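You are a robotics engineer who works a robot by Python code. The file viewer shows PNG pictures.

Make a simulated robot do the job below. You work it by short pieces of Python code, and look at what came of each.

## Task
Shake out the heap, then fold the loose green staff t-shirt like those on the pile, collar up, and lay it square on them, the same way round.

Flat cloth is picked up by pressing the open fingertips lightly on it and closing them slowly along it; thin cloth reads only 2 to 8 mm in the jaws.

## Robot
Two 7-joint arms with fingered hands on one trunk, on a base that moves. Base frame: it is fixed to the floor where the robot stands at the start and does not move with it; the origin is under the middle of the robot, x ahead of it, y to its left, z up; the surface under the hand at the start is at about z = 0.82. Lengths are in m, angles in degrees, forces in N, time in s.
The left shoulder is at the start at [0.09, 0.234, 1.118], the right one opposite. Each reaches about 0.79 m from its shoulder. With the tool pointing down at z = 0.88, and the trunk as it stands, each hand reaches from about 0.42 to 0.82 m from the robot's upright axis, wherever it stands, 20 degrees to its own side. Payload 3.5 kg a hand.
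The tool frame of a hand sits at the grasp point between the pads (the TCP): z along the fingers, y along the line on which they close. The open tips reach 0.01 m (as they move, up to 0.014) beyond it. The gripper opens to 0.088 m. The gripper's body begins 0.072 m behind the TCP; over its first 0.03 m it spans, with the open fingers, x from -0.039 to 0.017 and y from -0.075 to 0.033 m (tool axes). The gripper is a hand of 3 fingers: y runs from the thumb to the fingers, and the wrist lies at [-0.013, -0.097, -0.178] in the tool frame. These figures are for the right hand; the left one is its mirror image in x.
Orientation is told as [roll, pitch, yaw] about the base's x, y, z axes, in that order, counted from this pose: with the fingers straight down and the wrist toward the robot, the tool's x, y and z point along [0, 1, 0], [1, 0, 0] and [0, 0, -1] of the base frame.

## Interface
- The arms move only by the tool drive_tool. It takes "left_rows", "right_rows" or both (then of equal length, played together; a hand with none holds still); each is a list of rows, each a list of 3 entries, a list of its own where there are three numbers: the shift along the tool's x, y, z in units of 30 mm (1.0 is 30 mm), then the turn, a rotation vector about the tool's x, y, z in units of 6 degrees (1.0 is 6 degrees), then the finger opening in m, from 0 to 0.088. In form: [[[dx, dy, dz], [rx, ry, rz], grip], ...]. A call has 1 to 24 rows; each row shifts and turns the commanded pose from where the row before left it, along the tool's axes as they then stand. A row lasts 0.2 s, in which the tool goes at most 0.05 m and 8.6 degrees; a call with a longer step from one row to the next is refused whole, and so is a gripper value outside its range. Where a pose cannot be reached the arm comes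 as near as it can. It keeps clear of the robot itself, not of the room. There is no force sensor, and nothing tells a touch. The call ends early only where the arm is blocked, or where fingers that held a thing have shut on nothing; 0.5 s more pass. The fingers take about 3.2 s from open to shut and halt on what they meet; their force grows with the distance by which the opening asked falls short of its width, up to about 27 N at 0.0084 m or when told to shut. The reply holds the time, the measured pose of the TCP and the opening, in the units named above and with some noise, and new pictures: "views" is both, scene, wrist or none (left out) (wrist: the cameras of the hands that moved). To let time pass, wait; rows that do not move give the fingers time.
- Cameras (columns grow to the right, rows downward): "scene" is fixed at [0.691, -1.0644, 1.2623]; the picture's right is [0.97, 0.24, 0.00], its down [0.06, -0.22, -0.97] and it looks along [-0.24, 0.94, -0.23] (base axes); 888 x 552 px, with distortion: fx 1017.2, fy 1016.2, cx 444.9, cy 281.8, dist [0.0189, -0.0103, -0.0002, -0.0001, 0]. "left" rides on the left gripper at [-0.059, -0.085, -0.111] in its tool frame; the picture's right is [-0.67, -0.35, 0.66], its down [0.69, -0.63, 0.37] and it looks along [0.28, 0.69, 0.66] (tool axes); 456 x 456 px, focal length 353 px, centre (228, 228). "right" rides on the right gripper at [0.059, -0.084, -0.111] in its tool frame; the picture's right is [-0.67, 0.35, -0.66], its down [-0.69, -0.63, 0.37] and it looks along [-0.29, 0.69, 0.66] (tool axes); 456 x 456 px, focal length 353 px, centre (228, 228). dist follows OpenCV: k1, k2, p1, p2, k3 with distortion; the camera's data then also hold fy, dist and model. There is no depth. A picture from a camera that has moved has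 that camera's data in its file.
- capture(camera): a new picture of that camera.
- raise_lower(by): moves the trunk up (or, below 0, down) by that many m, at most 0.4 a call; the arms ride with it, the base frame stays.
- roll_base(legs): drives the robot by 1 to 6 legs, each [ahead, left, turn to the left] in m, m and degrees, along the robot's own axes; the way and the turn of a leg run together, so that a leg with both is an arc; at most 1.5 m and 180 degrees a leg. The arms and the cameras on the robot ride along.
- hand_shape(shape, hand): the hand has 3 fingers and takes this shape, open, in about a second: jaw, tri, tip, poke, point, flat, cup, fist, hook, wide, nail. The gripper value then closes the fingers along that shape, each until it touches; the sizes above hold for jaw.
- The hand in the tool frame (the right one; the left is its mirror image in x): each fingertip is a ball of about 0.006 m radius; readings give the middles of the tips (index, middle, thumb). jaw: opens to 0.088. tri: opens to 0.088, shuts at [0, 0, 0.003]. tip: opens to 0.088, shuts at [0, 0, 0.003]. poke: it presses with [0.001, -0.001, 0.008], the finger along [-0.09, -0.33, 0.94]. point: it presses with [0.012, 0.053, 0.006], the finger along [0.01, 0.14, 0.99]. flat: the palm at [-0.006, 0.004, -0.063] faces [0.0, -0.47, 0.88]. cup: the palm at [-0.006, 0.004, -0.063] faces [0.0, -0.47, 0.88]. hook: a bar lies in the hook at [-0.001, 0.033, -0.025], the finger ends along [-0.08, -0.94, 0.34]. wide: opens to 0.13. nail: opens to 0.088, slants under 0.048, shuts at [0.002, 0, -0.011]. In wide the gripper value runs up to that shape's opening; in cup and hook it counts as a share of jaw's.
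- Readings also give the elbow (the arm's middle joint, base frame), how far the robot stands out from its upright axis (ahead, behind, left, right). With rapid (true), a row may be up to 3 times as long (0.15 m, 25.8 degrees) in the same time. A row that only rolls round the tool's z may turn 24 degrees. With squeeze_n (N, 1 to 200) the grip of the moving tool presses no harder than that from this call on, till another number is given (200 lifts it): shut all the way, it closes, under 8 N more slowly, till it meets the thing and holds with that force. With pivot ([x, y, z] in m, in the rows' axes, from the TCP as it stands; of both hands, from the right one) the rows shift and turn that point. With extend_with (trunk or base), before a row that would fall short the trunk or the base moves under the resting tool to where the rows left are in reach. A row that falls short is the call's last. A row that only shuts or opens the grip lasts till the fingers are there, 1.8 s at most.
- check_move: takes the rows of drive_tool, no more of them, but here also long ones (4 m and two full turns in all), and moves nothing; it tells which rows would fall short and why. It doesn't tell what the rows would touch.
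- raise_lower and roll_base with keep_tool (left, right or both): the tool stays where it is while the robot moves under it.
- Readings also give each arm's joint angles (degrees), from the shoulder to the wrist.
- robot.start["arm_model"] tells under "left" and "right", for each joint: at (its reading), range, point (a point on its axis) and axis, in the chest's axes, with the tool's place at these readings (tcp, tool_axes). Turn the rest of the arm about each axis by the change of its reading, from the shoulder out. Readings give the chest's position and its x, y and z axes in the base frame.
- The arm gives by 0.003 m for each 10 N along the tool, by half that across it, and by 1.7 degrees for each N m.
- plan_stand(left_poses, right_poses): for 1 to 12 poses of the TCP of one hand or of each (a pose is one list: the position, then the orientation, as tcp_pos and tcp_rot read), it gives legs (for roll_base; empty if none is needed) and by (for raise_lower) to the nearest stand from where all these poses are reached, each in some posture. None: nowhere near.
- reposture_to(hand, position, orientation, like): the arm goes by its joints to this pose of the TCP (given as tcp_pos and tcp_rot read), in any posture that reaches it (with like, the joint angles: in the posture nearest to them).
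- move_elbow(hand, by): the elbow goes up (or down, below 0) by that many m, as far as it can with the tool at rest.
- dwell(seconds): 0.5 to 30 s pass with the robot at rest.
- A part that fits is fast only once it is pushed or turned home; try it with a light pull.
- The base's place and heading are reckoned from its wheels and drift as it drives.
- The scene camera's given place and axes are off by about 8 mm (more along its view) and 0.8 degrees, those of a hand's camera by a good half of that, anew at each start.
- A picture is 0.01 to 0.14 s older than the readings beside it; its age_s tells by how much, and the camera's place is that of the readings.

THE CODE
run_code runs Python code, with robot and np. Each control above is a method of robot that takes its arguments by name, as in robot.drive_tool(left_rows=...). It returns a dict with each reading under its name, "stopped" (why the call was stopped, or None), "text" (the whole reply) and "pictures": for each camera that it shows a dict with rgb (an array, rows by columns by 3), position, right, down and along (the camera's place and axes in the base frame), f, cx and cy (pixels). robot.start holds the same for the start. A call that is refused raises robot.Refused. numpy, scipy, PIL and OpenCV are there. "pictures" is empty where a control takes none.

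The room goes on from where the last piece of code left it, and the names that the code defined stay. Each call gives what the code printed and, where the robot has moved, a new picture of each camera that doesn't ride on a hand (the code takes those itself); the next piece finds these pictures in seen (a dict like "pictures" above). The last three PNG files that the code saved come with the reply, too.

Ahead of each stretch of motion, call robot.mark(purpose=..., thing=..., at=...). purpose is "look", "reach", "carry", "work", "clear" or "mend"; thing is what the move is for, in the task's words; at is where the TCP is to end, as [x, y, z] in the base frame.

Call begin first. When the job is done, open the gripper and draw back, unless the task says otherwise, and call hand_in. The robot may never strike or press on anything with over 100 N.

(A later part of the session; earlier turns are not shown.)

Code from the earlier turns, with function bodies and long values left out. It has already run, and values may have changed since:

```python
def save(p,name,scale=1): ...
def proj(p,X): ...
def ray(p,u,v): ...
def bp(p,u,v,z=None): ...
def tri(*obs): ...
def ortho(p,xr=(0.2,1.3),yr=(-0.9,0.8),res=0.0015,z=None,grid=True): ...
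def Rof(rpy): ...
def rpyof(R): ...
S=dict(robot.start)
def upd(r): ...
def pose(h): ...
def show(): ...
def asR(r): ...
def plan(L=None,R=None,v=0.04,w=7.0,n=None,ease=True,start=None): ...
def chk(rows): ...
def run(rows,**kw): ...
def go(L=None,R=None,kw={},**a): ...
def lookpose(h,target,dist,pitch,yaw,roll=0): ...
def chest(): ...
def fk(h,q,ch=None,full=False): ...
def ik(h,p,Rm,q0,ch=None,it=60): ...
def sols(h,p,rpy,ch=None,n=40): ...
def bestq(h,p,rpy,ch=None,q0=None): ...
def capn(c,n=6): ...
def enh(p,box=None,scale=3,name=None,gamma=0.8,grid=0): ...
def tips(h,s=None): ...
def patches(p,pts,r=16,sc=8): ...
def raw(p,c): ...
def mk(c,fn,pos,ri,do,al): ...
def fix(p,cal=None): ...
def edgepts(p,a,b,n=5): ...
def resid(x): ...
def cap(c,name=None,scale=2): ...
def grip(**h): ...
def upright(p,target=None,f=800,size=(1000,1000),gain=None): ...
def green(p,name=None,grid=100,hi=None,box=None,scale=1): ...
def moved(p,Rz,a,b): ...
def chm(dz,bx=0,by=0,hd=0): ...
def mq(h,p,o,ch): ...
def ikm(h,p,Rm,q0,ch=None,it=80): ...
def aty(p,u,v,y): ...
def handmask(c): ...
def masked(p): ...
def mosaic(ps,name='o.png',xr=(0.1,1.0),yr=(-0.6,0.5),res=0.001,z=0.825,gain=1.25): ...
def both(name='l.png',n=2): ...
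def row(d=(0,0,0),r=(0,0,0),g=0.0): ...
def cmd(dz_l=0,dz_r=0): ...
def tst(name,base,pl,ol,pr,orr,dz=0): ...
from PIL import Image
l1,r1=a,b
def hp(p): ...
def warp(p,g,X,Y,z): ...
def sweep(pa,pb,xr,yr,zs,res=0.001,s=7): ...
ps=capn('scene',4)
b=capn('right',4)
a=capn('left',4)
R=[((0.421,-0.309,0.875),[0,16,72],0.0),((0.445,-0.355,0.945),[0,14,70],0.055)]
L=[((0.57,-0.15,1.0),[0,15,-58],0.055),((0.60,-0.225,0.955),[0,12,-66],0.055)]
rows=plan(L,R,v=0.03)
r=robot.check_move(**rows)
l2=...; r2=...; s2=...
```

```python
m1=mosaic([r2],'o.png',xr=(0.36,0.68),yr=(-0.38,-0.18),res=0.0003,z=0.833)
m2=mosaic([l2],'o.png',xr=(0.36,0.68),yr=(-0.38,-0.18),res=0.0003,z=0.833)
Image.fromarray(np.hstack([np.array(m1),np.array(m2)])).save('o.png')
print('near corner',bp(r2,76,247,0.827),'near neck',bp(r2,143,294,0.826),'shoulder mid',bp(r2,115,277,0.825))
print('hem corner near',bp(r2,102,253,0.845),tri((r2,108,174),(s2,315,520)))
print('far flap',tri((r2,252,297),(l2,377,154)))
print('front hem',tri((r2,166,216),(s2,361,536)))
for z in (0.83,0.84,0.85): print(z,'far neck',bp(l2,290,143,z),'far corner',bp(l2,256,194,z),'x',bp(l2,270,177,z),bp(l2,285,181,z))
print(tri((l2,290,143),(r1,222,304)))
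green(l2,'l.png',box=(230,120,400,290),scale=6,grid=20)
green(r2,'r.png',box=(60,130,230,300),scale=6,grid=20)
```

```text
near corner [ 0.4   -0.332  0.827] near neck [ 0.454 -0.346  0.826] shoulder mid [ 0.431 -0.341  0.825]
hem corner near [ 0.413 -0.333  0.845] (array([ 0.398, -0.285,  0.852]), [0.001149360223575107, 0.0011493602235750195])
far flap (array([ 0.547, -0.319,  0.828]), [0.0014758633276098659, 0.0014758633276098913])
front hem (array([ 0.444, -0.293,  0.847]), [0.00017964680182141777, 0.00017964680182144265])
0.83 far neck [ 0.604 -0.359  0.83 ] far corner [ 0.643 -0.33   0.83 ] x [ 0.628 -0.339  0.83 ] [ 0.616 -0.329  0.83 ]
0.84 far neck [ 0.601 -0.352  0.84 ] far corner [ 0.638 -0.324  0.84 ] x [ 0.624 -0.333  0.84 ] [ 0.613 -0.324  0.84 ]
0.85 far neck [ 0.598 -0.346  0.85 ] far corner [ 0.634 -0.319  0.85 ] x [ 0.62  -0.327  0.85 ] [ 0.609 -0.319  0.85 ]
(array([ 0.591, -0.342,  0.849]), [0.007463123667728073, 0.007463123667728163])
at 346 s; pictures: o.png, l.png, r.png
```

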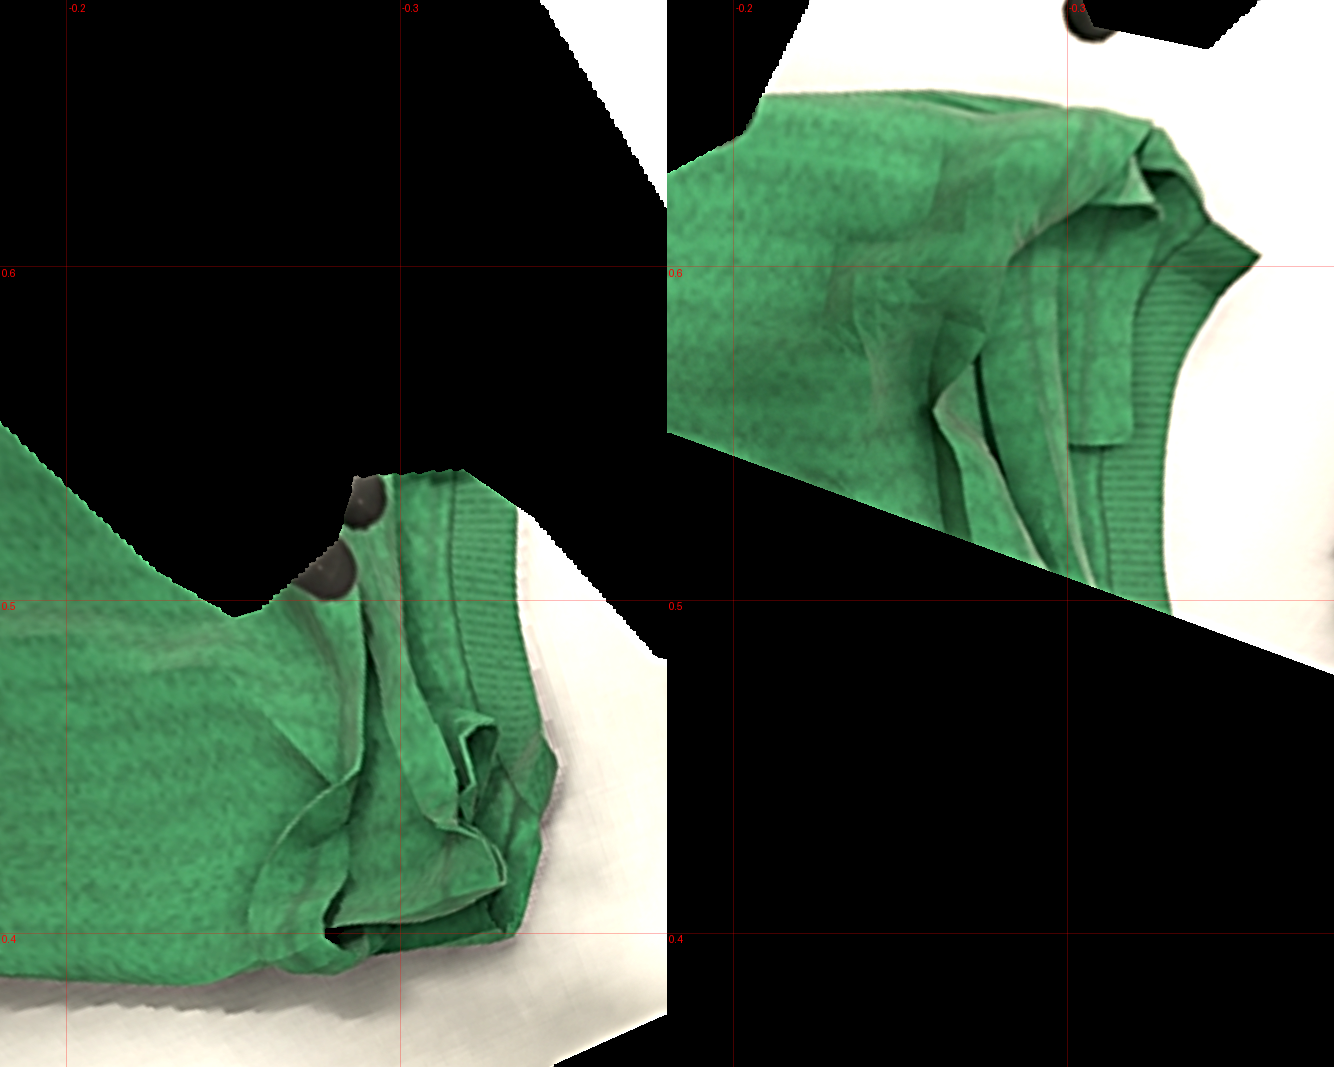

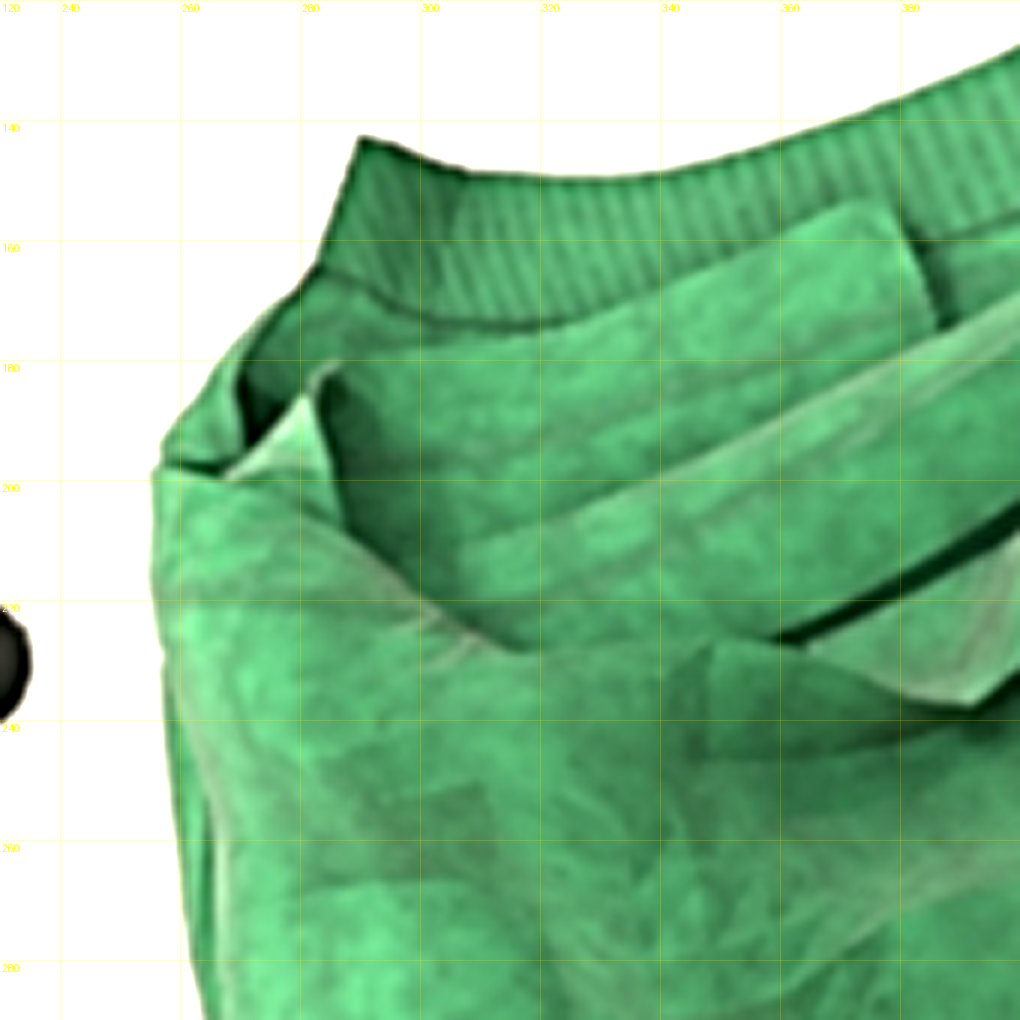

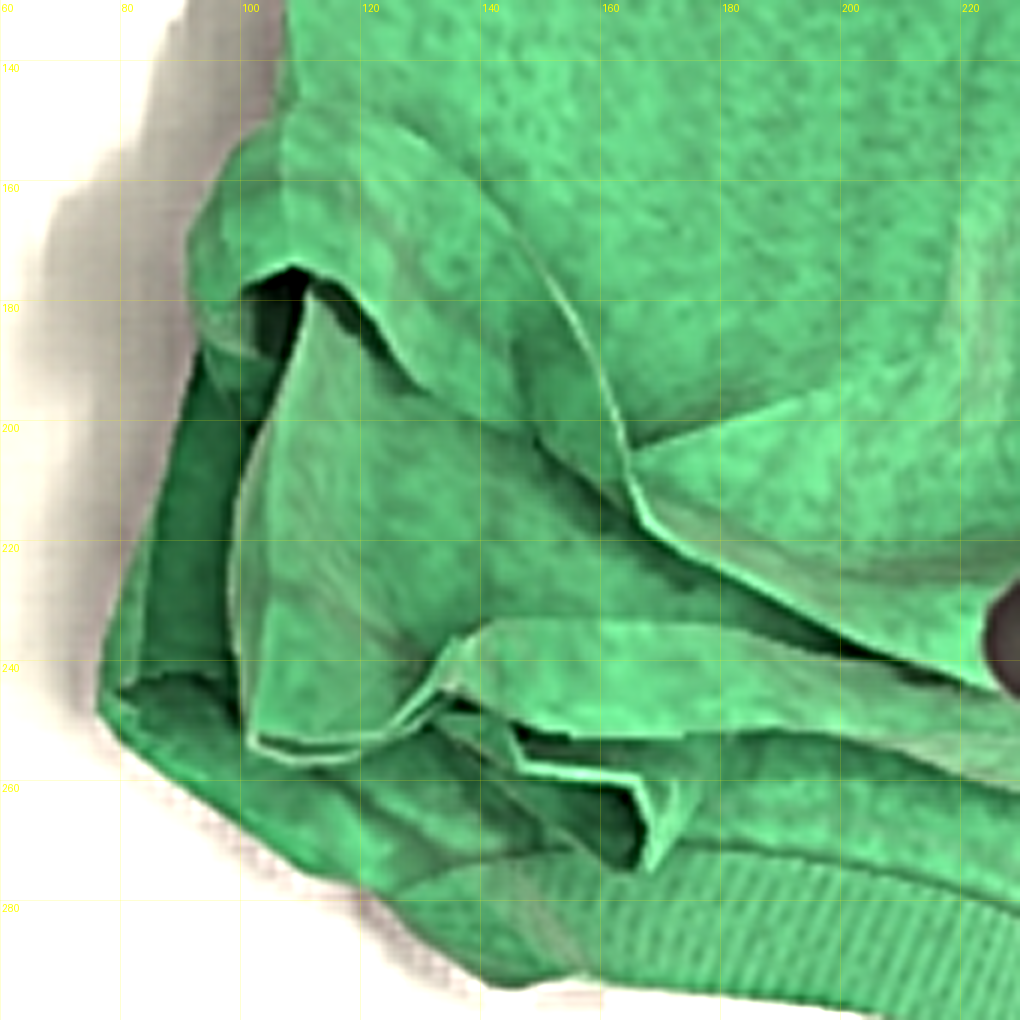

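```python
u_=np.array([0.334,0.943,0]); w_=np.array([0.943,-0.334,0]); B0=np.array([0.4575,-0.7475,0])
qL=np.array(S['left_joint angles']); qR=np.array(S['right_joint angles'])
def lay(s,z,ol=0.095,orr=-0.088): 
    c=B0+s*u_+[0,0,z]; return c+ol*w_,c+orr*w_
def test(base,dz,poses):
    ch=chm(dz,*base); out=[]
    for pl,ol,pr_,orr in poses:
        a=ikm('left',np.array(pl),Rof(ol),qL,ch); b=ikm('right',np.array(pr_),Rof(orr),qR,ch)
        out.append('L e%.3f m%2d q4=%3d R e%.3f m%2d q4=%3d'%(a[1],a[2],a[0][3],b[1],b[2],b[0][3]))
    print(base,dz); print('\n'.join('    '+o for o in out))
print(chm(-0.009,-0.0384,-0.2262,-0.2))
pick=[((0.62,-0.315,0.832),[0,0,-72],(0.439,-0.302,0.832),[0,-5,85]),((0.62,-0.27,1.0),[0,-5,-72],(0.439,-0.26,1.0),[0,0,85]),((0.62,-0.2,1.2),[0,-10,-72],(0.439,-0.19,1.2),[0,0,80])]
for base in ((-0.038,-0.226,0),(-0.04,-0.33,0),(-0.04,-0.42,0),(-0.045,-0.33,-15)): test(base,-0.009,pick)
ld=[]
for s,z,pl,pr_ in((0,1.19,-25,-5),(0.1,1.09,-25,0),(0.2,0.99,-28,8),(0.285,0.91,-30,15)):
    a,b=lay(s,z); ld.append((a,[0,pl,-82],b,[0,pr_,62]))
for base in ((-0.045,-0.6,0),(-0.045,-0.52,0),(-0.05,-0.45,-15),(-0.05,-0.40,-20),(-0.05,-0.5,-20)):
    for dz in (-0.009,-0.08): test(base,dz,ld)
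```

```text
(array([-0.006, -0.226,  1.098]), array([[ 0.98 ,  0.003,  0.2  ],
       [-0.003,  1.   , -0.001],
       [-0.2  ,  0.   ,  0.98 ]]))
(-0.038, -0.226, 0) -0.009
    L e0.013 m 5 q4=  7 R e0.000 m39 q4=104
    L e0.000 m37 q4= 39 R e0.000 m41 q4=102
    L e0.007 m 1 q4=  3 R e0.000 m28 q4= 77
(-0.04, -0.33, 0) -0.009
    L e0.000 m37 q4= 39 R e0.000 m46 q4= 97
    L e0.000 m49 q4= 51 R e0.000 m49 q4= 92
    L e0.003 m10 q4= 12 R e0.000 m38 q4= 59
(-0.04, -0.42, 0) -0.009
    L e0.000 m45 q4= 47 R e0.000 m50 q4= 85
    L e0.000 m50 q4= 53 R e0.000 m43 q4= 77
    L e0.012 m19 q4= 21 R e0.000 m16 q4= 18
(-0.045, -0.33, -15) -0.009
    L e0.000 m63 q4= 68 R e0.000 m41 q4= 75
    L e0.000 m50 q4= 75 R e0.000 m36 q4= 69
    L e0.000 m30 q4= 52 R e0.004 m 4 q4=  6
(-0.045, -0.6, 0) -0.009
    L e0.000 m26 q4= 28 R e0.000 m21 q4=111
    L e0.000 m41 q4= 50 R e0.000 m33 q4=110
    L e0.000 m43 q4= 47 R e0.000 m50 q4= 93
    L e0.001 m 8 q4= 10 R e0.000 m35 q4= 63
(-0.045, -0.6, 0) -0.08
    L e0.006 m14 q4= 16 R e0.000 m11 q4=101
    L e0.000 m43 q4= 50 R e0.000 m31 q4=105
    L e0.000 m46 q4= 56 R e0.000 m46 q4= 92
    L e0.000 m41 q4= 43 R e0.000 m39 q4= 67
(-0.045, -0.52, 0) -0.009
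    L e0.032 m 1 q4=  3 R e0.000 m11 q4=109
    L e0.000 m27 q4= 29 R e0.000 m29 q4=114
    L e0.000 m36 q4= 38 R e0.000 m40 q4=103
    L e0.002 m 8 q4= 10 R e0.000 m49 q4= 80
(-0.045, -0.52, 0) -0.08
    L e0.042 m15 q4= 17 R e0.000 m 2 q4= 99
    L e0.000 m28 q4= 30 R e0.000 m23 q4=109
    L e0.000 m42 q4= 49 R e0.000 m41 q4=102
    L e0.000 m40 q4= 42 R e0.000 m50 q4= 84
(-0.05, -0.45, -15) -0.009
    L e0.015 m 1 q4=  3 R e0.000 m12 q4= 91
    L e0.000 m47 q4= 51 R e0.000 m33 q4= 98
    L e0.000 m52 q4= 61 R e0.000 m49 q4= 89
    L e0.000 m50 q4= 54 R e0.000 m38 q4= 67
(-0.05, -0.45, -15) -0.08
    L e0.025 m 0 q4=  2 R e0.000 m 3 q4= 82
    L e0.000 m48 q4= 51 R e0.000 m23 q4= 94
    L e0.000 m55 q4= 67 R e0.000 m40 q4= 89
    L e0.000 m53 q4= 66 R e0.000 m41 q4= 71
(-0.05, -0.4, -20) -0.009
    L e0.026 m19 q4= 21 R e0.000 m10 q4= 81
    L e0.000 m46 q4= 48 R e0.000 m30 q4= 91
    L e0.000 m54 q4= 62 R e0.000 m46 q4= 85
    L e0.000 m53 q4= 59 R e0.000 m38 q4= 65
(-0.05, -0.4, -20) -0.08
    L e0.037 m 3 q4=  5 R e0.000 m 1 q4= 71
    L e0.000 m46 q4= 48 R e0.000 m21 q4= 87
    L e0.000 m58 q4= 68 R e0.000 m38 q4= 85
    L e0.000 m56 q4= 70 R e0.000 m40 q4= 70
(-0.05, -0.5, -20) -0.009
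    L e0.000 m48 q4= 50 R e0.000 m19 q4= 89
    L e0.000 m57 q4= 70 R e0.000 m39 q4= 92
    L e0.000 m56 q4= 74 R e0.000 m43 q4= 78
    L e0.000 m53 q4= 65 R e0.000 m21 q4= 46
(-0.05, -0.5, -20) -0.08
    L e0.000 m39 q4= 41 R e0.000 m11 q4= 80
    L e0.000 m56 q4= 70 R e0.000 m30 q4= 87
    L e0.000 m54 q4= 79 R e0.000 m42 q4= 78
    L e0.000 m50 q4= 75 R e0.000 m25 q4= 52
at 346 s; pictures: none, as the robot has not moved
```

```python
pick=[((0.62,-0.315,0.832),[0,0,-72],(0.439,-0.302,0.832),[0,-5,80]),((0.62,-0.30,1.0),[0,-8,-72],(0.439,-0.29,1.0),[0,-3,78]),((0.60,-0.36,1.2),[0,-20,-75],(0.42,-0.33,1.2),[0,-5,72])]
for base in ((-0.05,-0.52,-10),(-0.05,-0.49,-14),(-0.05,-0.47,-18),(-0.045,-0.56,-6)):
    for dz in (-0.009,0.03): test(base,dz,pick+ld)
```

```text
(-0.05, -0.52, -10) -0.009
    L e0.000 m57 q4= 59 R e0.000 m13 q4= 43
    L e0.000 m40 q4= 61 R e0.000 m17 q4= 42
    L e0.000 m30 q4= 53 R e0.000 m25 q4= 40
    L e0.000 m24 q4= 26 R e0.000 m17 q4=100
    L e0.000 m47 q4= 56 R e0.000 m38 q4=103
    L e0.000 m50 q4= 60 R e0.000 m51 q4= 89
    L e0.000 m46 q4= 48 R e0.000 m34 q4= 63
(-0.05, -0.52, -10) 0.03
    L e0.000 m47 q4= 49 R e0.000 m 6 q4= 28
    L e0.000 m46 q4= 58 R e0.000 m14 q4= 39
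    L e0.000 m33 q4= 56 R e0.000 m27 q4= 47
    L e0.000 m27 q4= 29 R e0.000 m23 q4=103
    L e0.000 m46 q4= 53 R e0.000 m39 q4=104
    L e0.000 m47 q4= 54 R e0.000 m53 q4= 88
    L e0.000 m33 q4= 35 R e0.000 m31 q4= 58
(-0.05, -0.49, -14) -0.009
    L e0.000 m58 q4= 66 R e0.000 m14 q4= 45
    L e0.000 m40 q4= 69 R e0.000 m18 q4= 45
    L e0.000 m30 q4= 61 R e0.000 m25 q4= 42
    L e0.000 m24 q4= 26 R e0.000 m16 q4= 95
    L e0.000 m50 q4= 58 R e0.000 m36 q4= 99
    L e0.000 m53 q4= 64 R e0.000 m50 q4= 87
    L e0.000 m50 q4= 55 R e0.000 m33 q4= 62
(-0.05, -0.49, -14) 0.03
    L e0.000 m56 q4= 58 R e0.000 m 7 q4= 31
    L e0.000 m46 q4= 66 R e0.000 m15 q4= 41
    L e0.000 m34 q4= 64 R e0.000 m27 q4= 49
    L e0.000 m27 q4= 29 R e0.000 m21 q4= 98
    L e0.000 m49 q4= 56 R e0.000 m42 q4=100
    L e0.000 m50 q4= 58 R e0.000 m51 q4= 86
    L e0.000 m42 q4= 44 R e0.000 m30 q4= 57
(-0.05, -0.47, -18) -0.009
    L e0.000 m58 q4= 72 R e0.000 m11 q4= 42
    L e0.000 m40 q4= 74 R e0.000 m15 q4= 42
    L e0.000 m30 q4= 67 R e0.000 m23 q4= 40
    L e0.000 m30 q4= 32 R e0.000 m16 q4= 89
    L e0.000 m53 q4= 62 R e0.000 m36 q4= 95
    L e0.000 m56 q4= 68 R e0.000 m48 q4= 84
    L e0.000 m53 q4= 61 R e0.000 m30 q4= 58
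(-0.05, -0.47, -18) 0.03
    L e0.000 m62 q4= 65 R e0.000 m 3 q4= 27
    L e0.000 m45 q4= 72 R e0.000 m12 q4= 39
    L e0.000 m33 q4= 69 R e0.000 m25 q4= 46
    L e0.000 m32 q4= 34 R e0.000 m21 q4= 93
    L e0.000 m52 q4= 60 R e0.000 m41 q4= 95
    L e0.000 m54 q4= 63 R e0.000 m48 q4= 82
    L e0.000 m50 q4= 52 R e0.000 m27 q4= 53
(-0.045, -0.56, -6) -0.009
    L e0.000 m49 q4= 51 R e0.000 m11 q4= 37
    L e0.000 m40 q4= 53 R e0.000 m14 q4= 35
    L e0.000 m29 q4= 44 R e0.000 m23 q4= 35
    L e0.000 m32 q4= 34 R e0.000 m19 q4=106
    L e0.000 m46 q4= 57 R e0.000 m36 q4=107
    L e0.000 m48 q4= 58 R e0.000 m52 q4= 91
    L e0.000 m40 q4= 42 R e0.000 m34 q4= 62
(-0.045, -0.56, -6) 0.03
    L e0.000 m37 q4= 39 R e0.015 m 0 q4= 13
    L e0.000 m45 q4= 49 R e0.000 m10 q4= 31
    L e0.000 m32 q4= 47 R e0.000 m25 q4= 43
    L e0.000 m35 q4= 37 R e0.000 m25 q4=109
    L e0.000 m45 q4= 55 R e0.000 m35 q4=108
    L e0.000 m46 q4= 51 R e0.000 m53 q4= 90
    L e0.000 m22 q4= 24 R e0.000 m30 q4= 57
at 346 s; pictures: none, as the robot has not moved
```

```python
robot.mark(purpose='reach',thing='green t-shirt: stand for lifting it onto the pile',at=[0.4448,-0.3546,0.9444])
r=upd(robot.roll_base(legs=[[0.010,-0.272,-11.8]],keep_tool='both')); print(r['text'][:300]); show()
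r3=capn('right',6); l3=capn('left',6)
m1=mosaic([r3],'o.png',xr=(0.36,0.68),yr=(-0.38,-0.18),res=0.0003,z=0.833)
m2=mosaic([l3],'o.png',xr=(0.36,0.68),yr=(-0.38,-0.18),res=0.0003,z=0.833)
Image.fromarray(np.hstack([np.array(m1),np.array(m2)])).save('o.png')
```

```text
time_s: 351.3
left_tcp_pos: [0.599, -0.2221, 0.9551]
left_tcp_rot: [-0.1, 11.9, -66.0]
left_gripper_width: 0.0542
left_shape: jaw
left_fingertips: [[-0.0051, 0.0342, 0.0039], [0.0085, 0.0333, 0.0032], [-0.0004, -0.0336, 0.0012]]
left_joint angles: [71.6, 66.7, -36.8, 70.5, 126.6, -104.2, -5.5]
left_
left [0.599, -0.2221, 0.9551] [-0.1, 11.9, -66.0] w 0.0542 q [71.6, 66.7, -36.8, 70.5, 126.6, -104.2, -5.5] el [0.321, -0.069, 1.081]
right [0.4445, -0.3523, 0.9443] [-0.3, 14.3, 69.6] w 0.0544 q [108.2, 6.6, -69.9, 61.7, 115.9, -83.6, 21.1] el [0.294, -0.656, 1.127]
t 351.3 stopped None base [-0.0519, -0.4656, -10.4] chest [-0.0177, -0.4697, 1.0978] [-0.178, 0.277]
at 351 s; pictures: scene, o.png
```

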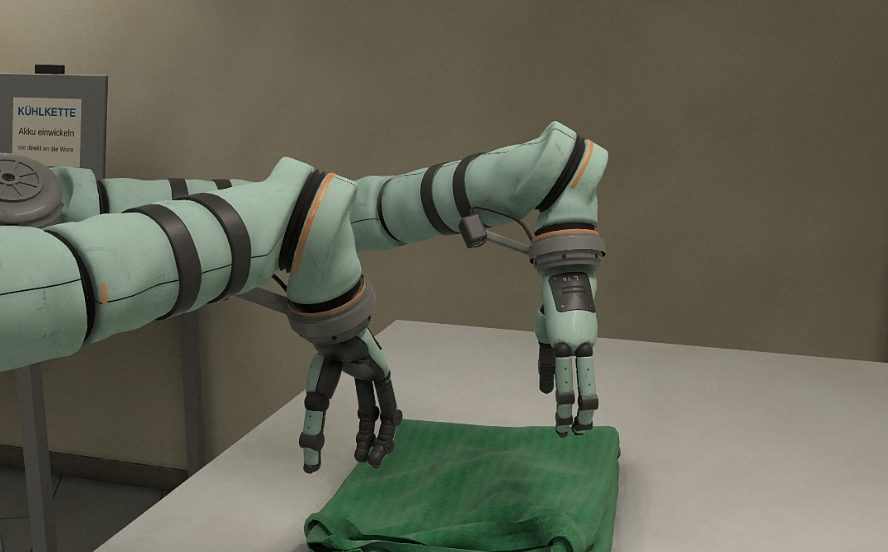

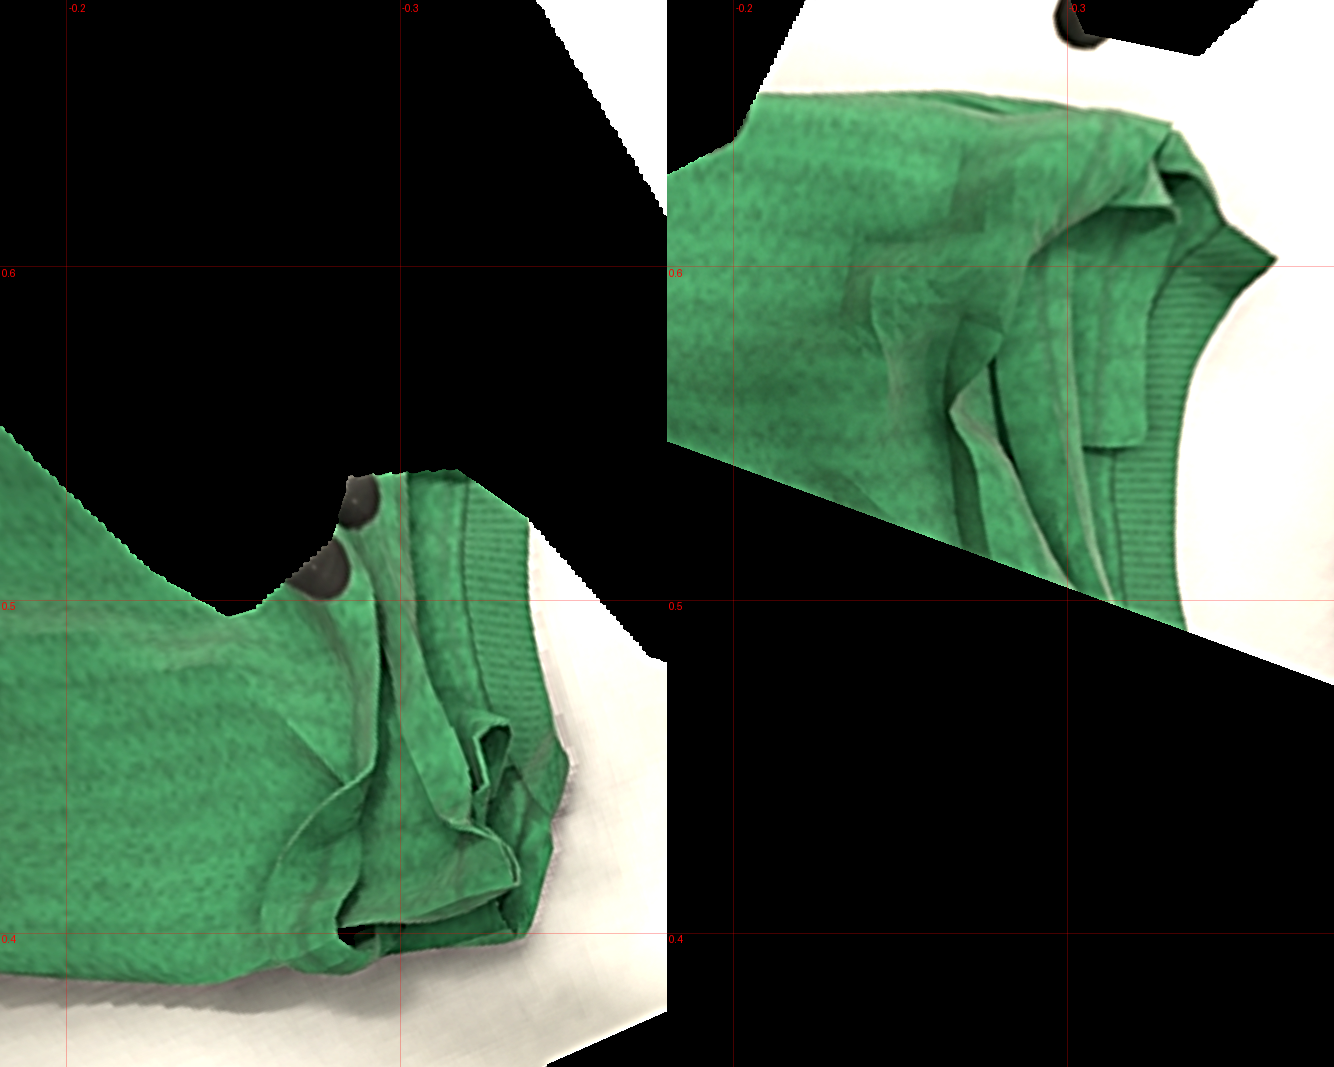

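```python
print(r['text'][r['text'].find('right_elbow'):])
qL=np.array(S['left_joint angles']); qR=np.array(S['right_joint angles'])
pick=[((0.62,-0.318,0.832),[0,0,-72],(0.439,-0.306,0.832),[0,-5,82]),((0.62,-0.30,1.0),[0,-8,-72],(0.439,-0.29,1.0),[0,-3,78]),((0.60,-0.36,1.2),[0,-20,-75],(0.42,-0.33,1.2),[0,-5,72])]
ld=[]
for s,z,pl,pr_ in((0,1.19,-38,-5),(0.1,1.09,-30,0),(0.2,0.99,-28,8),(0.285,0.91,-30,15)):
    a,b=lay(s,z); ld.append((a,[0,pl,-82],b,[0,pr_,62]))
test((-0.0519,-0.4656,-10.4),-0.009,pick+ld)
L=[((0.618,-0.315,0.875),[0,3,-72],0.062),((0.619,-0.318,0.84),[0,0,-72],0.062)]
R=[((0.439,-0.31,0.88),[0,0,80],0.055),((0.439,-0.306,0.842),[0,-5,82],0.055)]
rows=plan(L,R,v=0.03); print(robot.check_move(**rows)['text'][:600])
```

```text
right_elbow: [0.294, -0.656, 1.127]
trunk travel left (down, up): [-0.178, 0.277]
robot x, y, heading: [-0.0519, -0.4656, -10.4]
stands out: [0.65, 0.26, 0.53, 0.31]
chest position: [-0.0177, -0.4697, 1.0978]
chest axes: [[0.9627, -0.1764, -0.2051], [0.1799, 0.9837, -0.002], [0.2021, -0.035, 0.9787]]
cut short: leg 1
(-0.0519, -0.4656, -10.4) -0.009
    L e0.000 m59 q4= 61 R e0.000 m26 q4= 59
    L e0.000 m45 q4= 65 R e0.000 m29 q4= 59
    L e0.000 m36 q4= 56 R e0.000 m33 q4= 56
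    L e0.000 m18 q4= 20 R e0.000 m12 q4= 96
    L e0.000 m43 q4= 47 R e0.000 m33 q4=102
    L e0.000 m47 q4= 53 R e0.000 m50 q4= 93
    L e0.000 m42 q4= 44 R e0.000 m42 q4= 71
every row is in reach
left fingertips at the last pose, as now bent (base frame): [[0.624, -0.353, 0.836], [0.638, -0.349, 0.837], [0.608, -0.288, 0.838]]
right fingertips at the last pose, as now bent (base frame): [[0.438, -0.275, 0.842], [0.452, -0.276, 0.841], [0.434, -0.341, 0.836]]
at 351 s; pictures: scene
```

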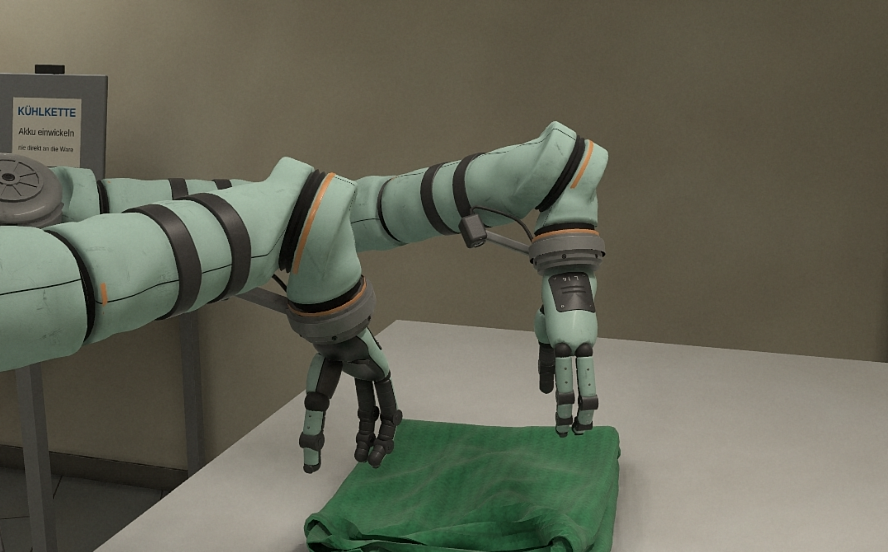

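```python
robot.mark(purpose='reach',thing='green t-shirt: both shoulder corners of the folded packet',at=[0.44,-0.305,0.832])
L=[((0.614,-0.305,0.90),[0,4,-70],0.062),((0.617,-0.32,0.866),[0,2,-72],0.062)]
R=[((0.441,-0.315,0.895),[0,0,79],0.055),((0.44,-0.307,0.862),[0,-5,82],0.055)]
go(L,R,v=0.03); show(); print(tips('left'),tips('right'))
l4,r4=both()
print('far neck / corner by stereo later')
green(l4,'a.png',box=(130,120,436,456),scale=3,grid=20); green(r4,'b.png',box=(60,150,366,456),scale=3,grid=20)
```

```text
left [0.6171, -0.322, 0.8667] [0.2, 2.1, -72.0] w 0.0615 q [65.1, 52.1, -34.3, 67.5, 114.9, -87.6, -18.2] el [0.337, -0.115, 1.015]
right [0.44, -0.3095, 0.8623] [0.0, -4.8, 81.9] w 0.0544 q [89.7, 3.8, -65.0, 64.1, 101.9, -61.9, -4.7] el [0.286, -0.67, 1.03]
t 353.7 stopped None base [-0.0519, -0.4655, -10.4] chest [-0.0177, -0.4701, 1.0978] [-0.178, 0.277]
[[ 0.624 -0.359  0.861]
 [ 0.637 -0.355  0.863]
 [ 0.605 -0.287  0.866]] [[ 0.44  -0.276  0.862]
 [ 0.454 -0.278  0.861]
 [ 0.436 -0.342  0.856]]
far neck / corner by stereo later
at 354 s; pictures: scene, l.png, a.png, b.png
```

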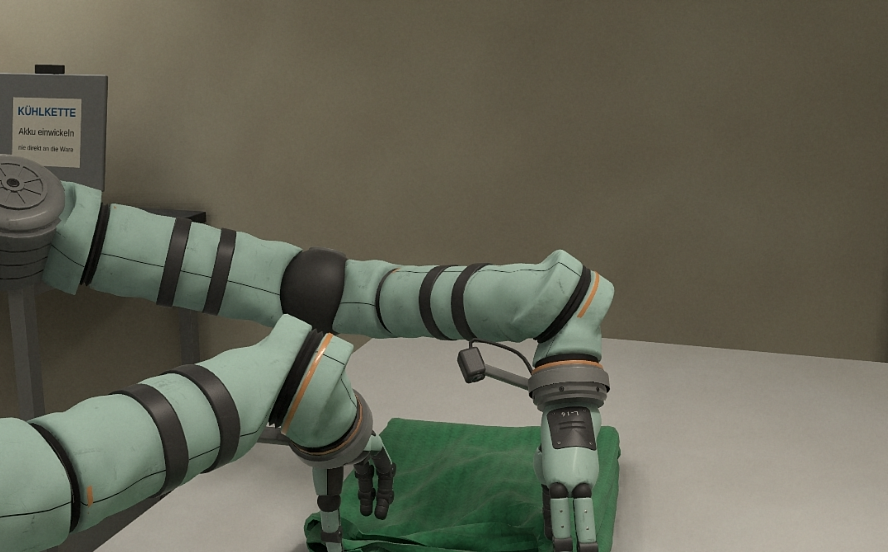

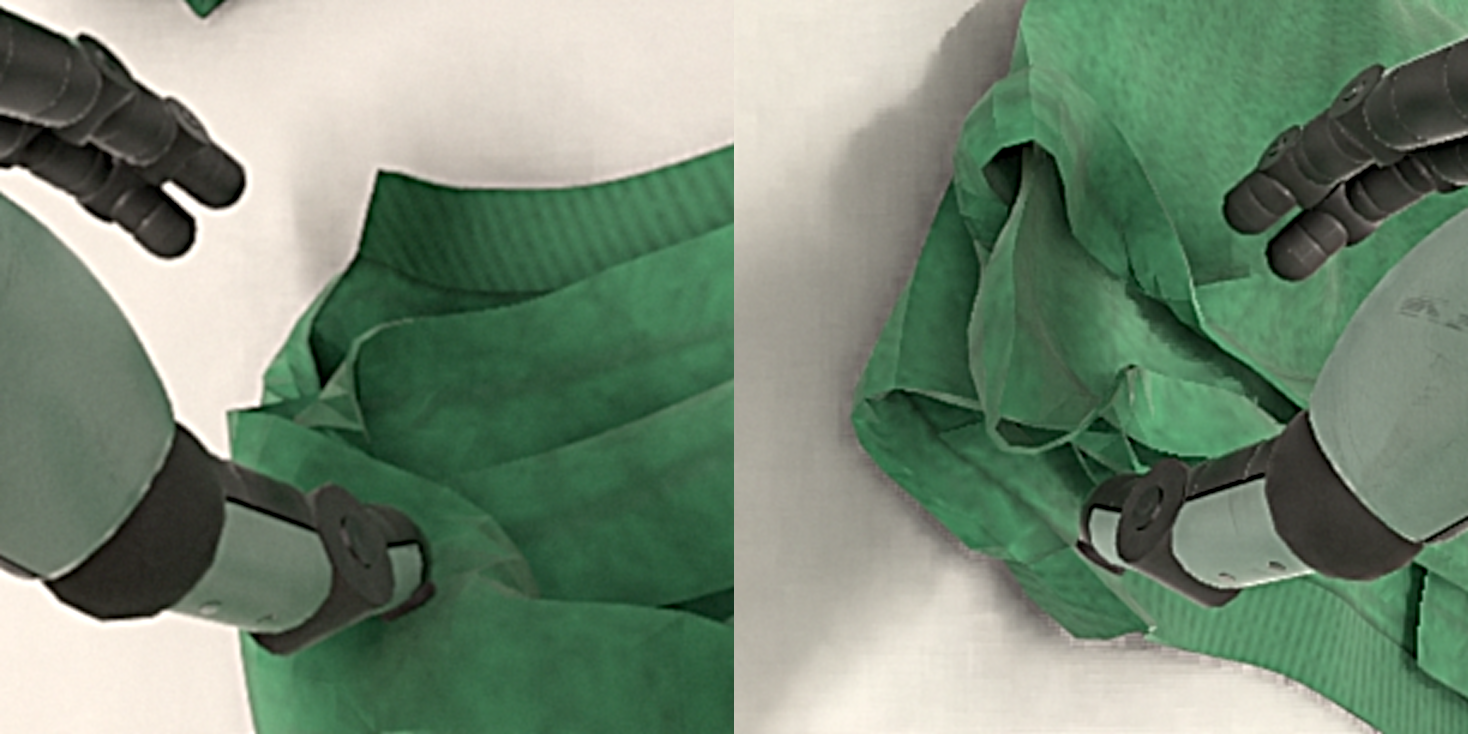

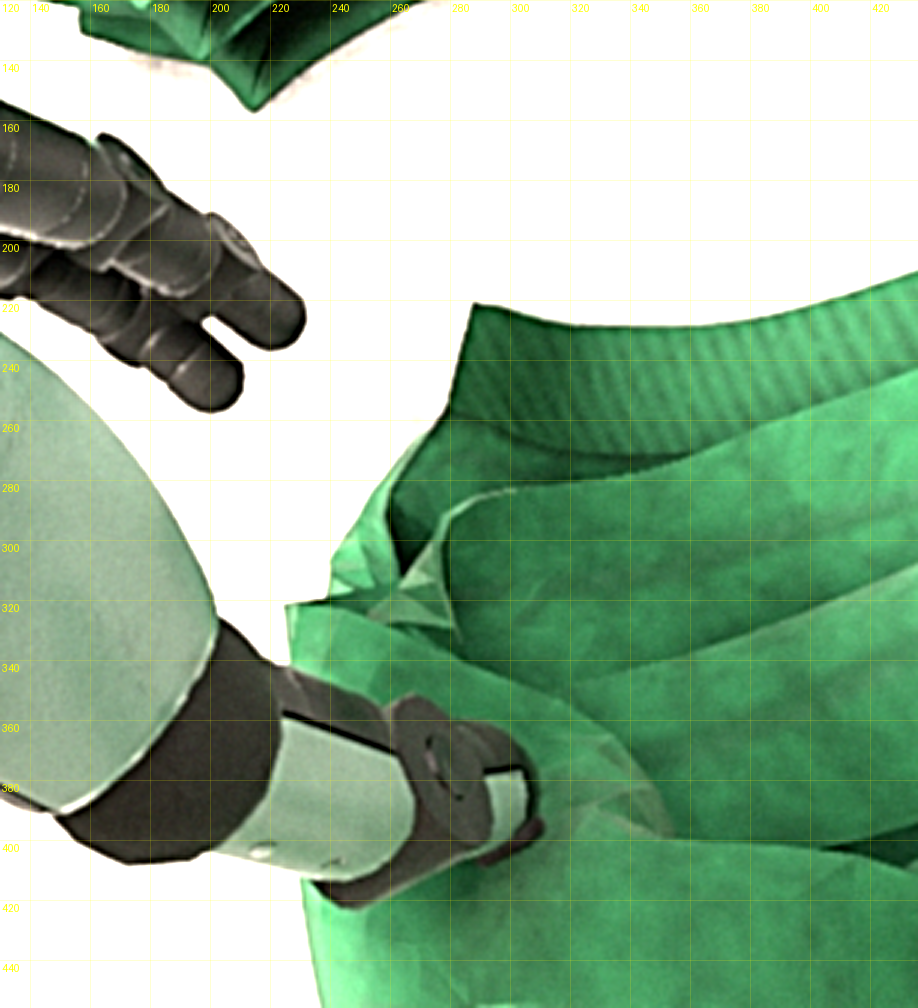

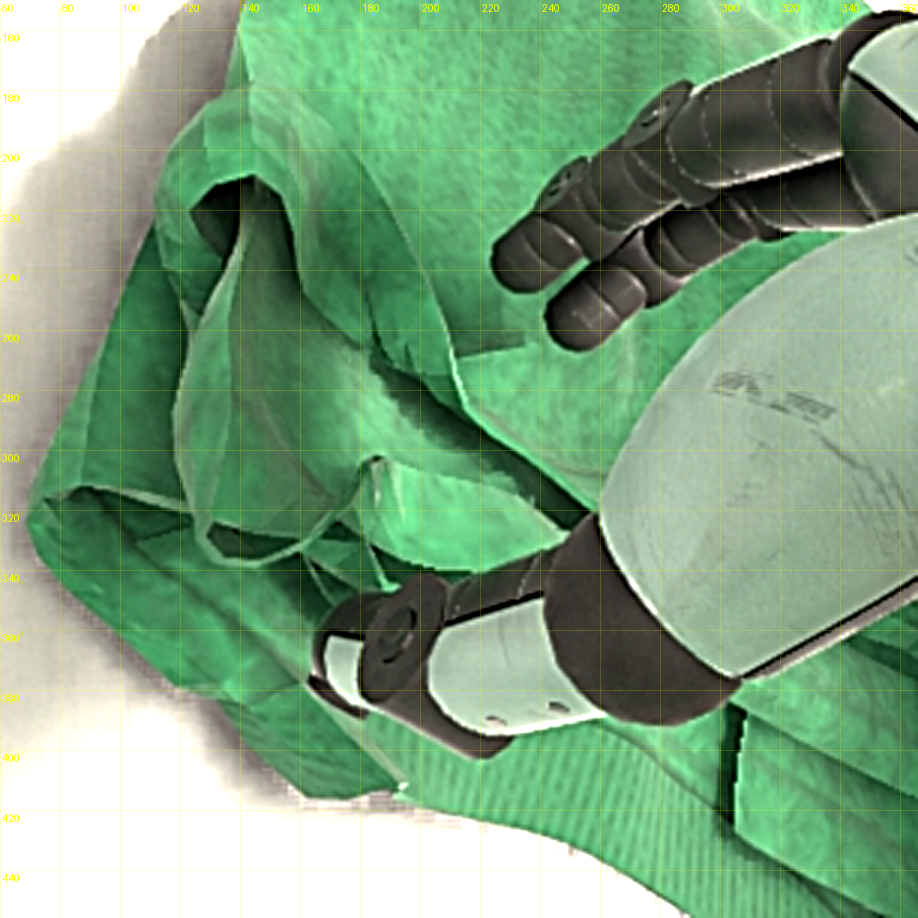

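```python
green(l3,'a.png',box=(230,120,400,290),scale=5,grid=10); green(r3,'b.png',box=(60,150,230,320),scale=5,grid=10)
for z in(0.824,):
    print('near edge',[bp(r4,u,v,z) for u,v in((69,322),(90,352),(118,378),(135,387),(161,415),(195,416))])
for t in tips('right'): print(proj(r4,np.array([t[0],t[1],0.824])))
for t in tips('left'): print(proj(l4,np.array([t[0],t[1],0.83])))
```

```text
near edge [array([ 0.4  , -0.334,  0.824]), array([ 0.413, -0.34 ,  0.824]), array([ 0.429, -0.344,  0.824]), array([ 0.437, -0.344,  0.824]), array([ 0.453, -0.349,  0.824]), array([ 0.47 , -0.343,  0.824])]
[185.929 266.106]
[203.177 281.316]
[134.041 383.356]
[262.036 247.774]
[243.083 265.979]
[341.146 390.172]
at 354 s; pictures: a.png, b.png
```

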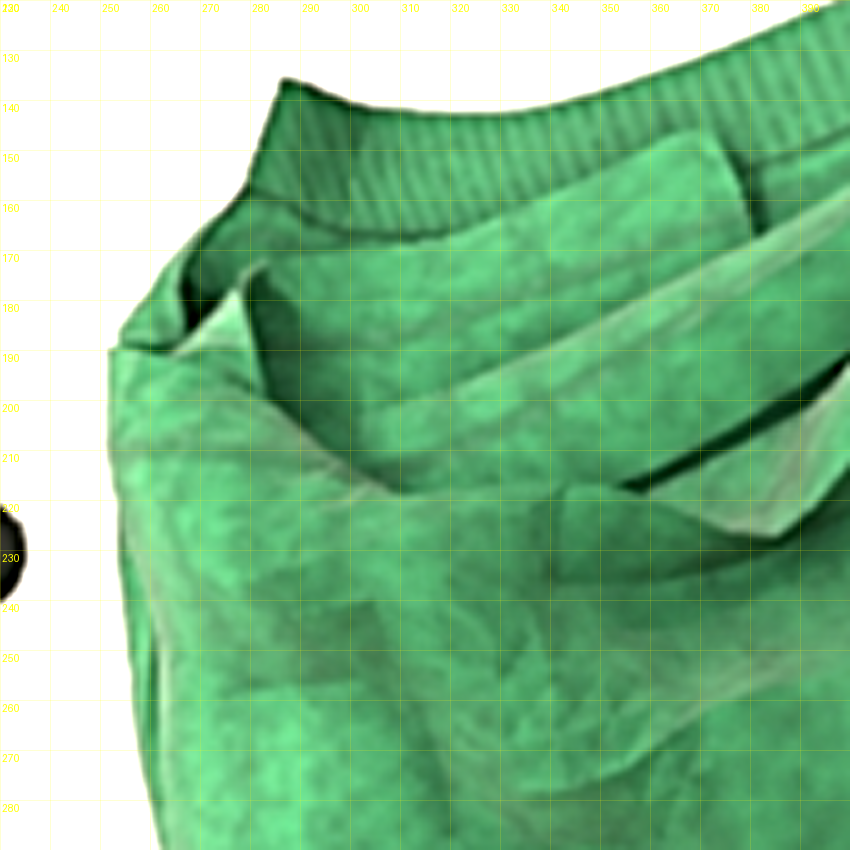

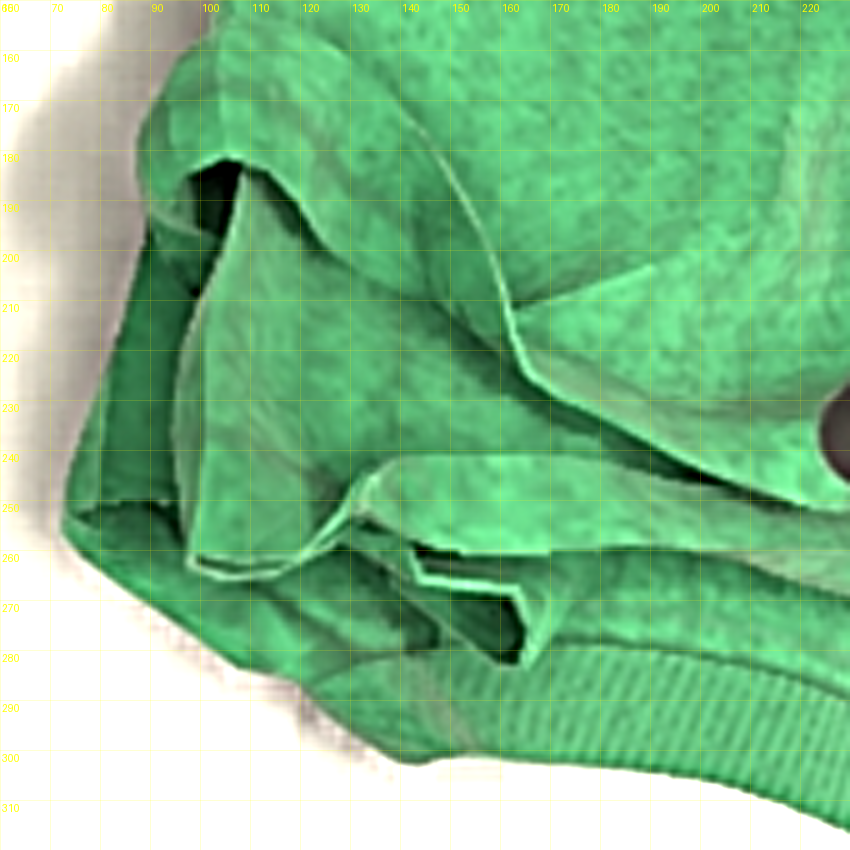

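```python
for nm,a,b in (('far neck',(287,136),(288,221)),('seam end',(279,158),(279,256)),('shoulder corner',(254,188),(240,306)),('hem corner',(252,190),(225,322)),('inner',(283,172),(290,284)),('curl',(266,177),(259,290))):
    print(nm,tri((l3,*a),(l4,*b)))
for nm,a,b in (('near corner',(73,255),(69,322)),('seam end',(118,287),(133,384)),('neck',(139,302),(161,415)),('hem corner',(98,263),(128,334)),('hem2',(131,248),(184,303)),('front',(165,224),(215,286))):
    print(nm,tri((r3,*a),(r4,*b)))
```

```text
far neck (array([ 0.598, -0.353,  0.847]), [0.0009685758922977765, 0.0009685758922976098])
seam end (array([ 0.614, -0.348,  0.833]), [0.0009389868567564539, 0.0009389868567564468])
shoulder corner (array([ 0.641, -0.332,  0.833]), [0.001073770430925358, 0.0010737704309254194])
hem corner (array([ 0.63 , -0.316,  0.86 ]), [0.001311995643549672, 0.001311995643549742])
inner (array([ 0.613, -0.334,  0.832]), [0.00012368553218590408, 0.0001236855321860787])
curl (array([ 0.627, -0.335,  0.835]), [0.0006870777558972617, 0.0006870777558973829])
near corner (array([ 0.4  , -0.335,  0.827]), [0.0002170369748052575, 0.00021703697480507755])
seam end (array([ 0.434, -0.345,  0.828]), [0.0005306196689091584, 0.0005306196689092846])
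neck (array([ 0.453, -0.349,  0.825]), [0.00048263741088914243, 0.0004826374108892482])
hem corner (array([ 0.412, -0.34 ,  0.855]), [0.0007144112990610558, 0.0007144112990609126])
hem2 (array([ 0.423, -0.327,  0.868]), [0.0006803898533554564, 0.0006803898533551968])
front (array([ 0.444, -0.298,  0.851]), [1.2448323833639029e-05, 1.2448323833494978e-05])
at 354 s; pictures: none, as the robot has not moved
```

```python
go([((0.617,-0.318,0.845),[0,5,-72],0.062),((0.617,-0.317,0.832),[0,5,-72],0.062)],[((0.44,-0.306,0.845),[0,-5,82],0.055),((0.44,-0.3055,0.8315),[0,-5,82],0.055)],v=0.01)
show(); print(tips('left'),tips('right'))
l5,r5=both()
```

```text
left [0.6164, -0.3181, 0.8334] [-0.3, 5.0, -72.1] w 0.0619 q [64.3, 49.7, -35.8, 63.8, 112.3, -87.0, -20.5] el [0.337, -0.125, 1.004]
right [0.4394, -0.3053, 0.8346] [-0.3, -5.6, 81.9] w 0.0544 q [86.6, 1.6, -65.6, 61.2, 99.4, -59.0, -8.4] el [0.28, -0.663, 1.013]
t 355.1 stopped None base [-0.0519, -0.4655, -10.4] chest [-0.0193, -0.4708, 1.0981] [-0.178, 0.277]
[[ 0.623 -0.355  0.826]
 [ 0.636 -0.35   0.828]
 [ 0.606 -0.28   0.834]] [[ 0.44  -0.272  0.835]
 [ 0.453 -0.274  0.835]
 [ 0.434 -0.339  0.829]]
at 355 s; pictures: scene, l.png
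```

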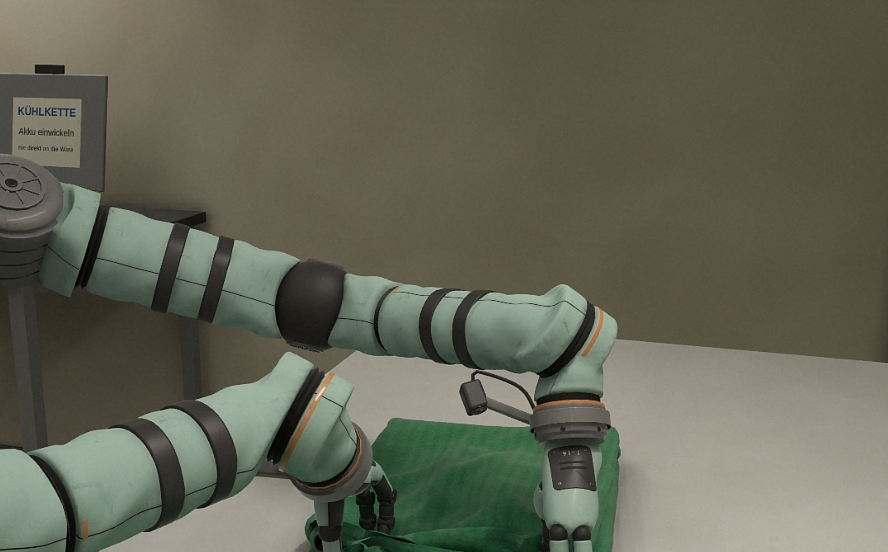

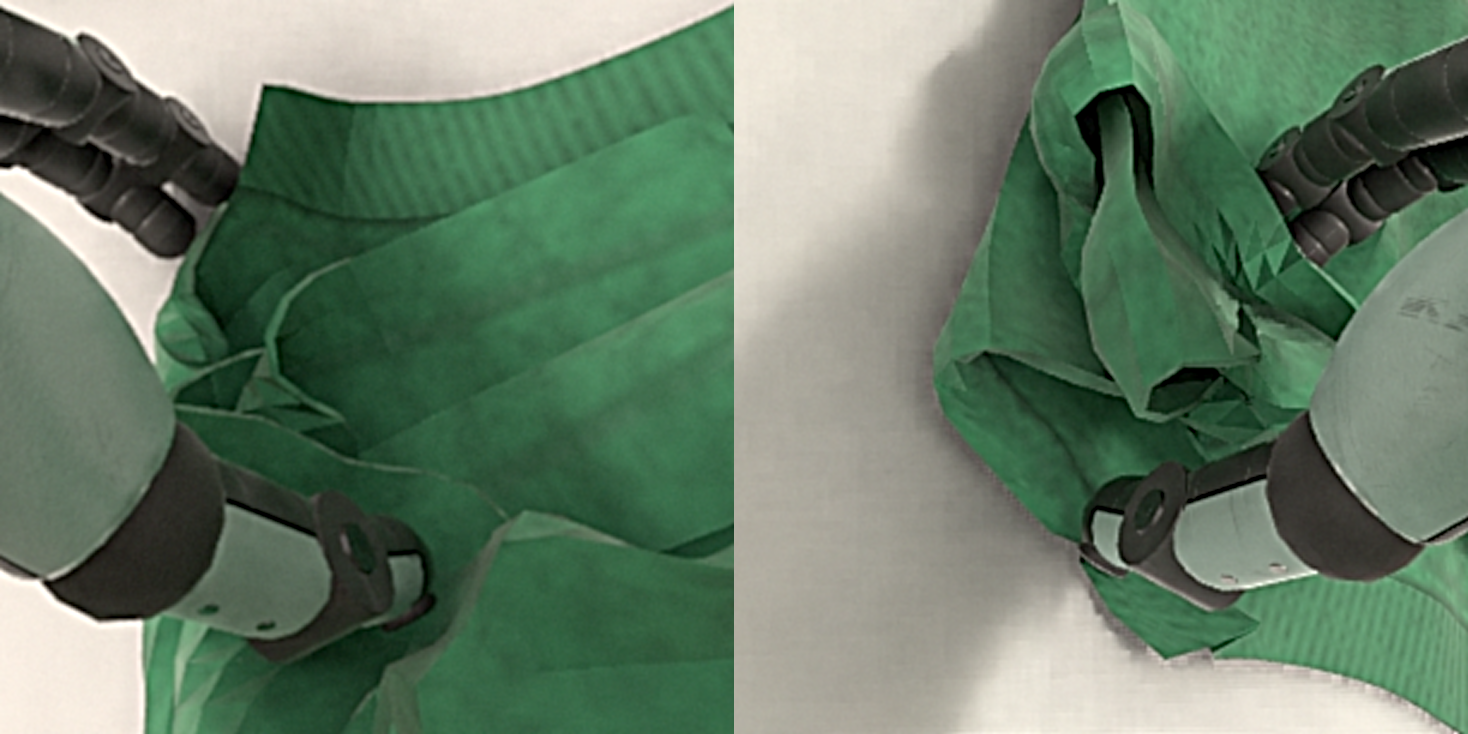

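```python
robot.mark(purpose='work',thing='green t-shirt: pinch shoulders and hem together',at=[0.44,-0.3055,0.831])
rows={'left_rows':[row((0,0,0.0003),g=g) for g in (0.056,0.05,0.044,0.038,0.032)],'right_rows':[row((0,0,0.0002),g=g) for g in (0.05,0.045,0.04,0.035,0.03)]}
run(rows); show(); print(tips('left'),tips('right'))
l5,r5=both()
```

```text
left [0.6164, -0.3185, 0.8345] [-0.2, 5.0, -72.1] w 0.0309 q [64.4, 49.6, -35.8, 63.7, 112.3, -87.1, -20.5] el [0.338, -0.125, 1.004]
right [0.4394, -0.3046, 0.8346] [-0.2, -5.8, 81.8] w 0.0265 q [86.5, 1.5, -65.5, 60.9, 99.5, -58.8, -8.7] el [0.28, -0.663, 1.012]
t 358.8 stopped None base [-0.0519, -0.4655, -10.4] chest [-0.02, -0.4708, 1.0979] [-0.178, 0.277]
[[ 0.619 -0.341  0.829]
 [ 0.631 -0.336  0.829]
 [ 0.61  -0.298  0.834]] [[ 0.438 -0.286  0.834]
 [ 0.451 -0.285  0.835]
 [ 0.438 -0.317  0.832]]
at 360 s; pictures: scene, l.png
```

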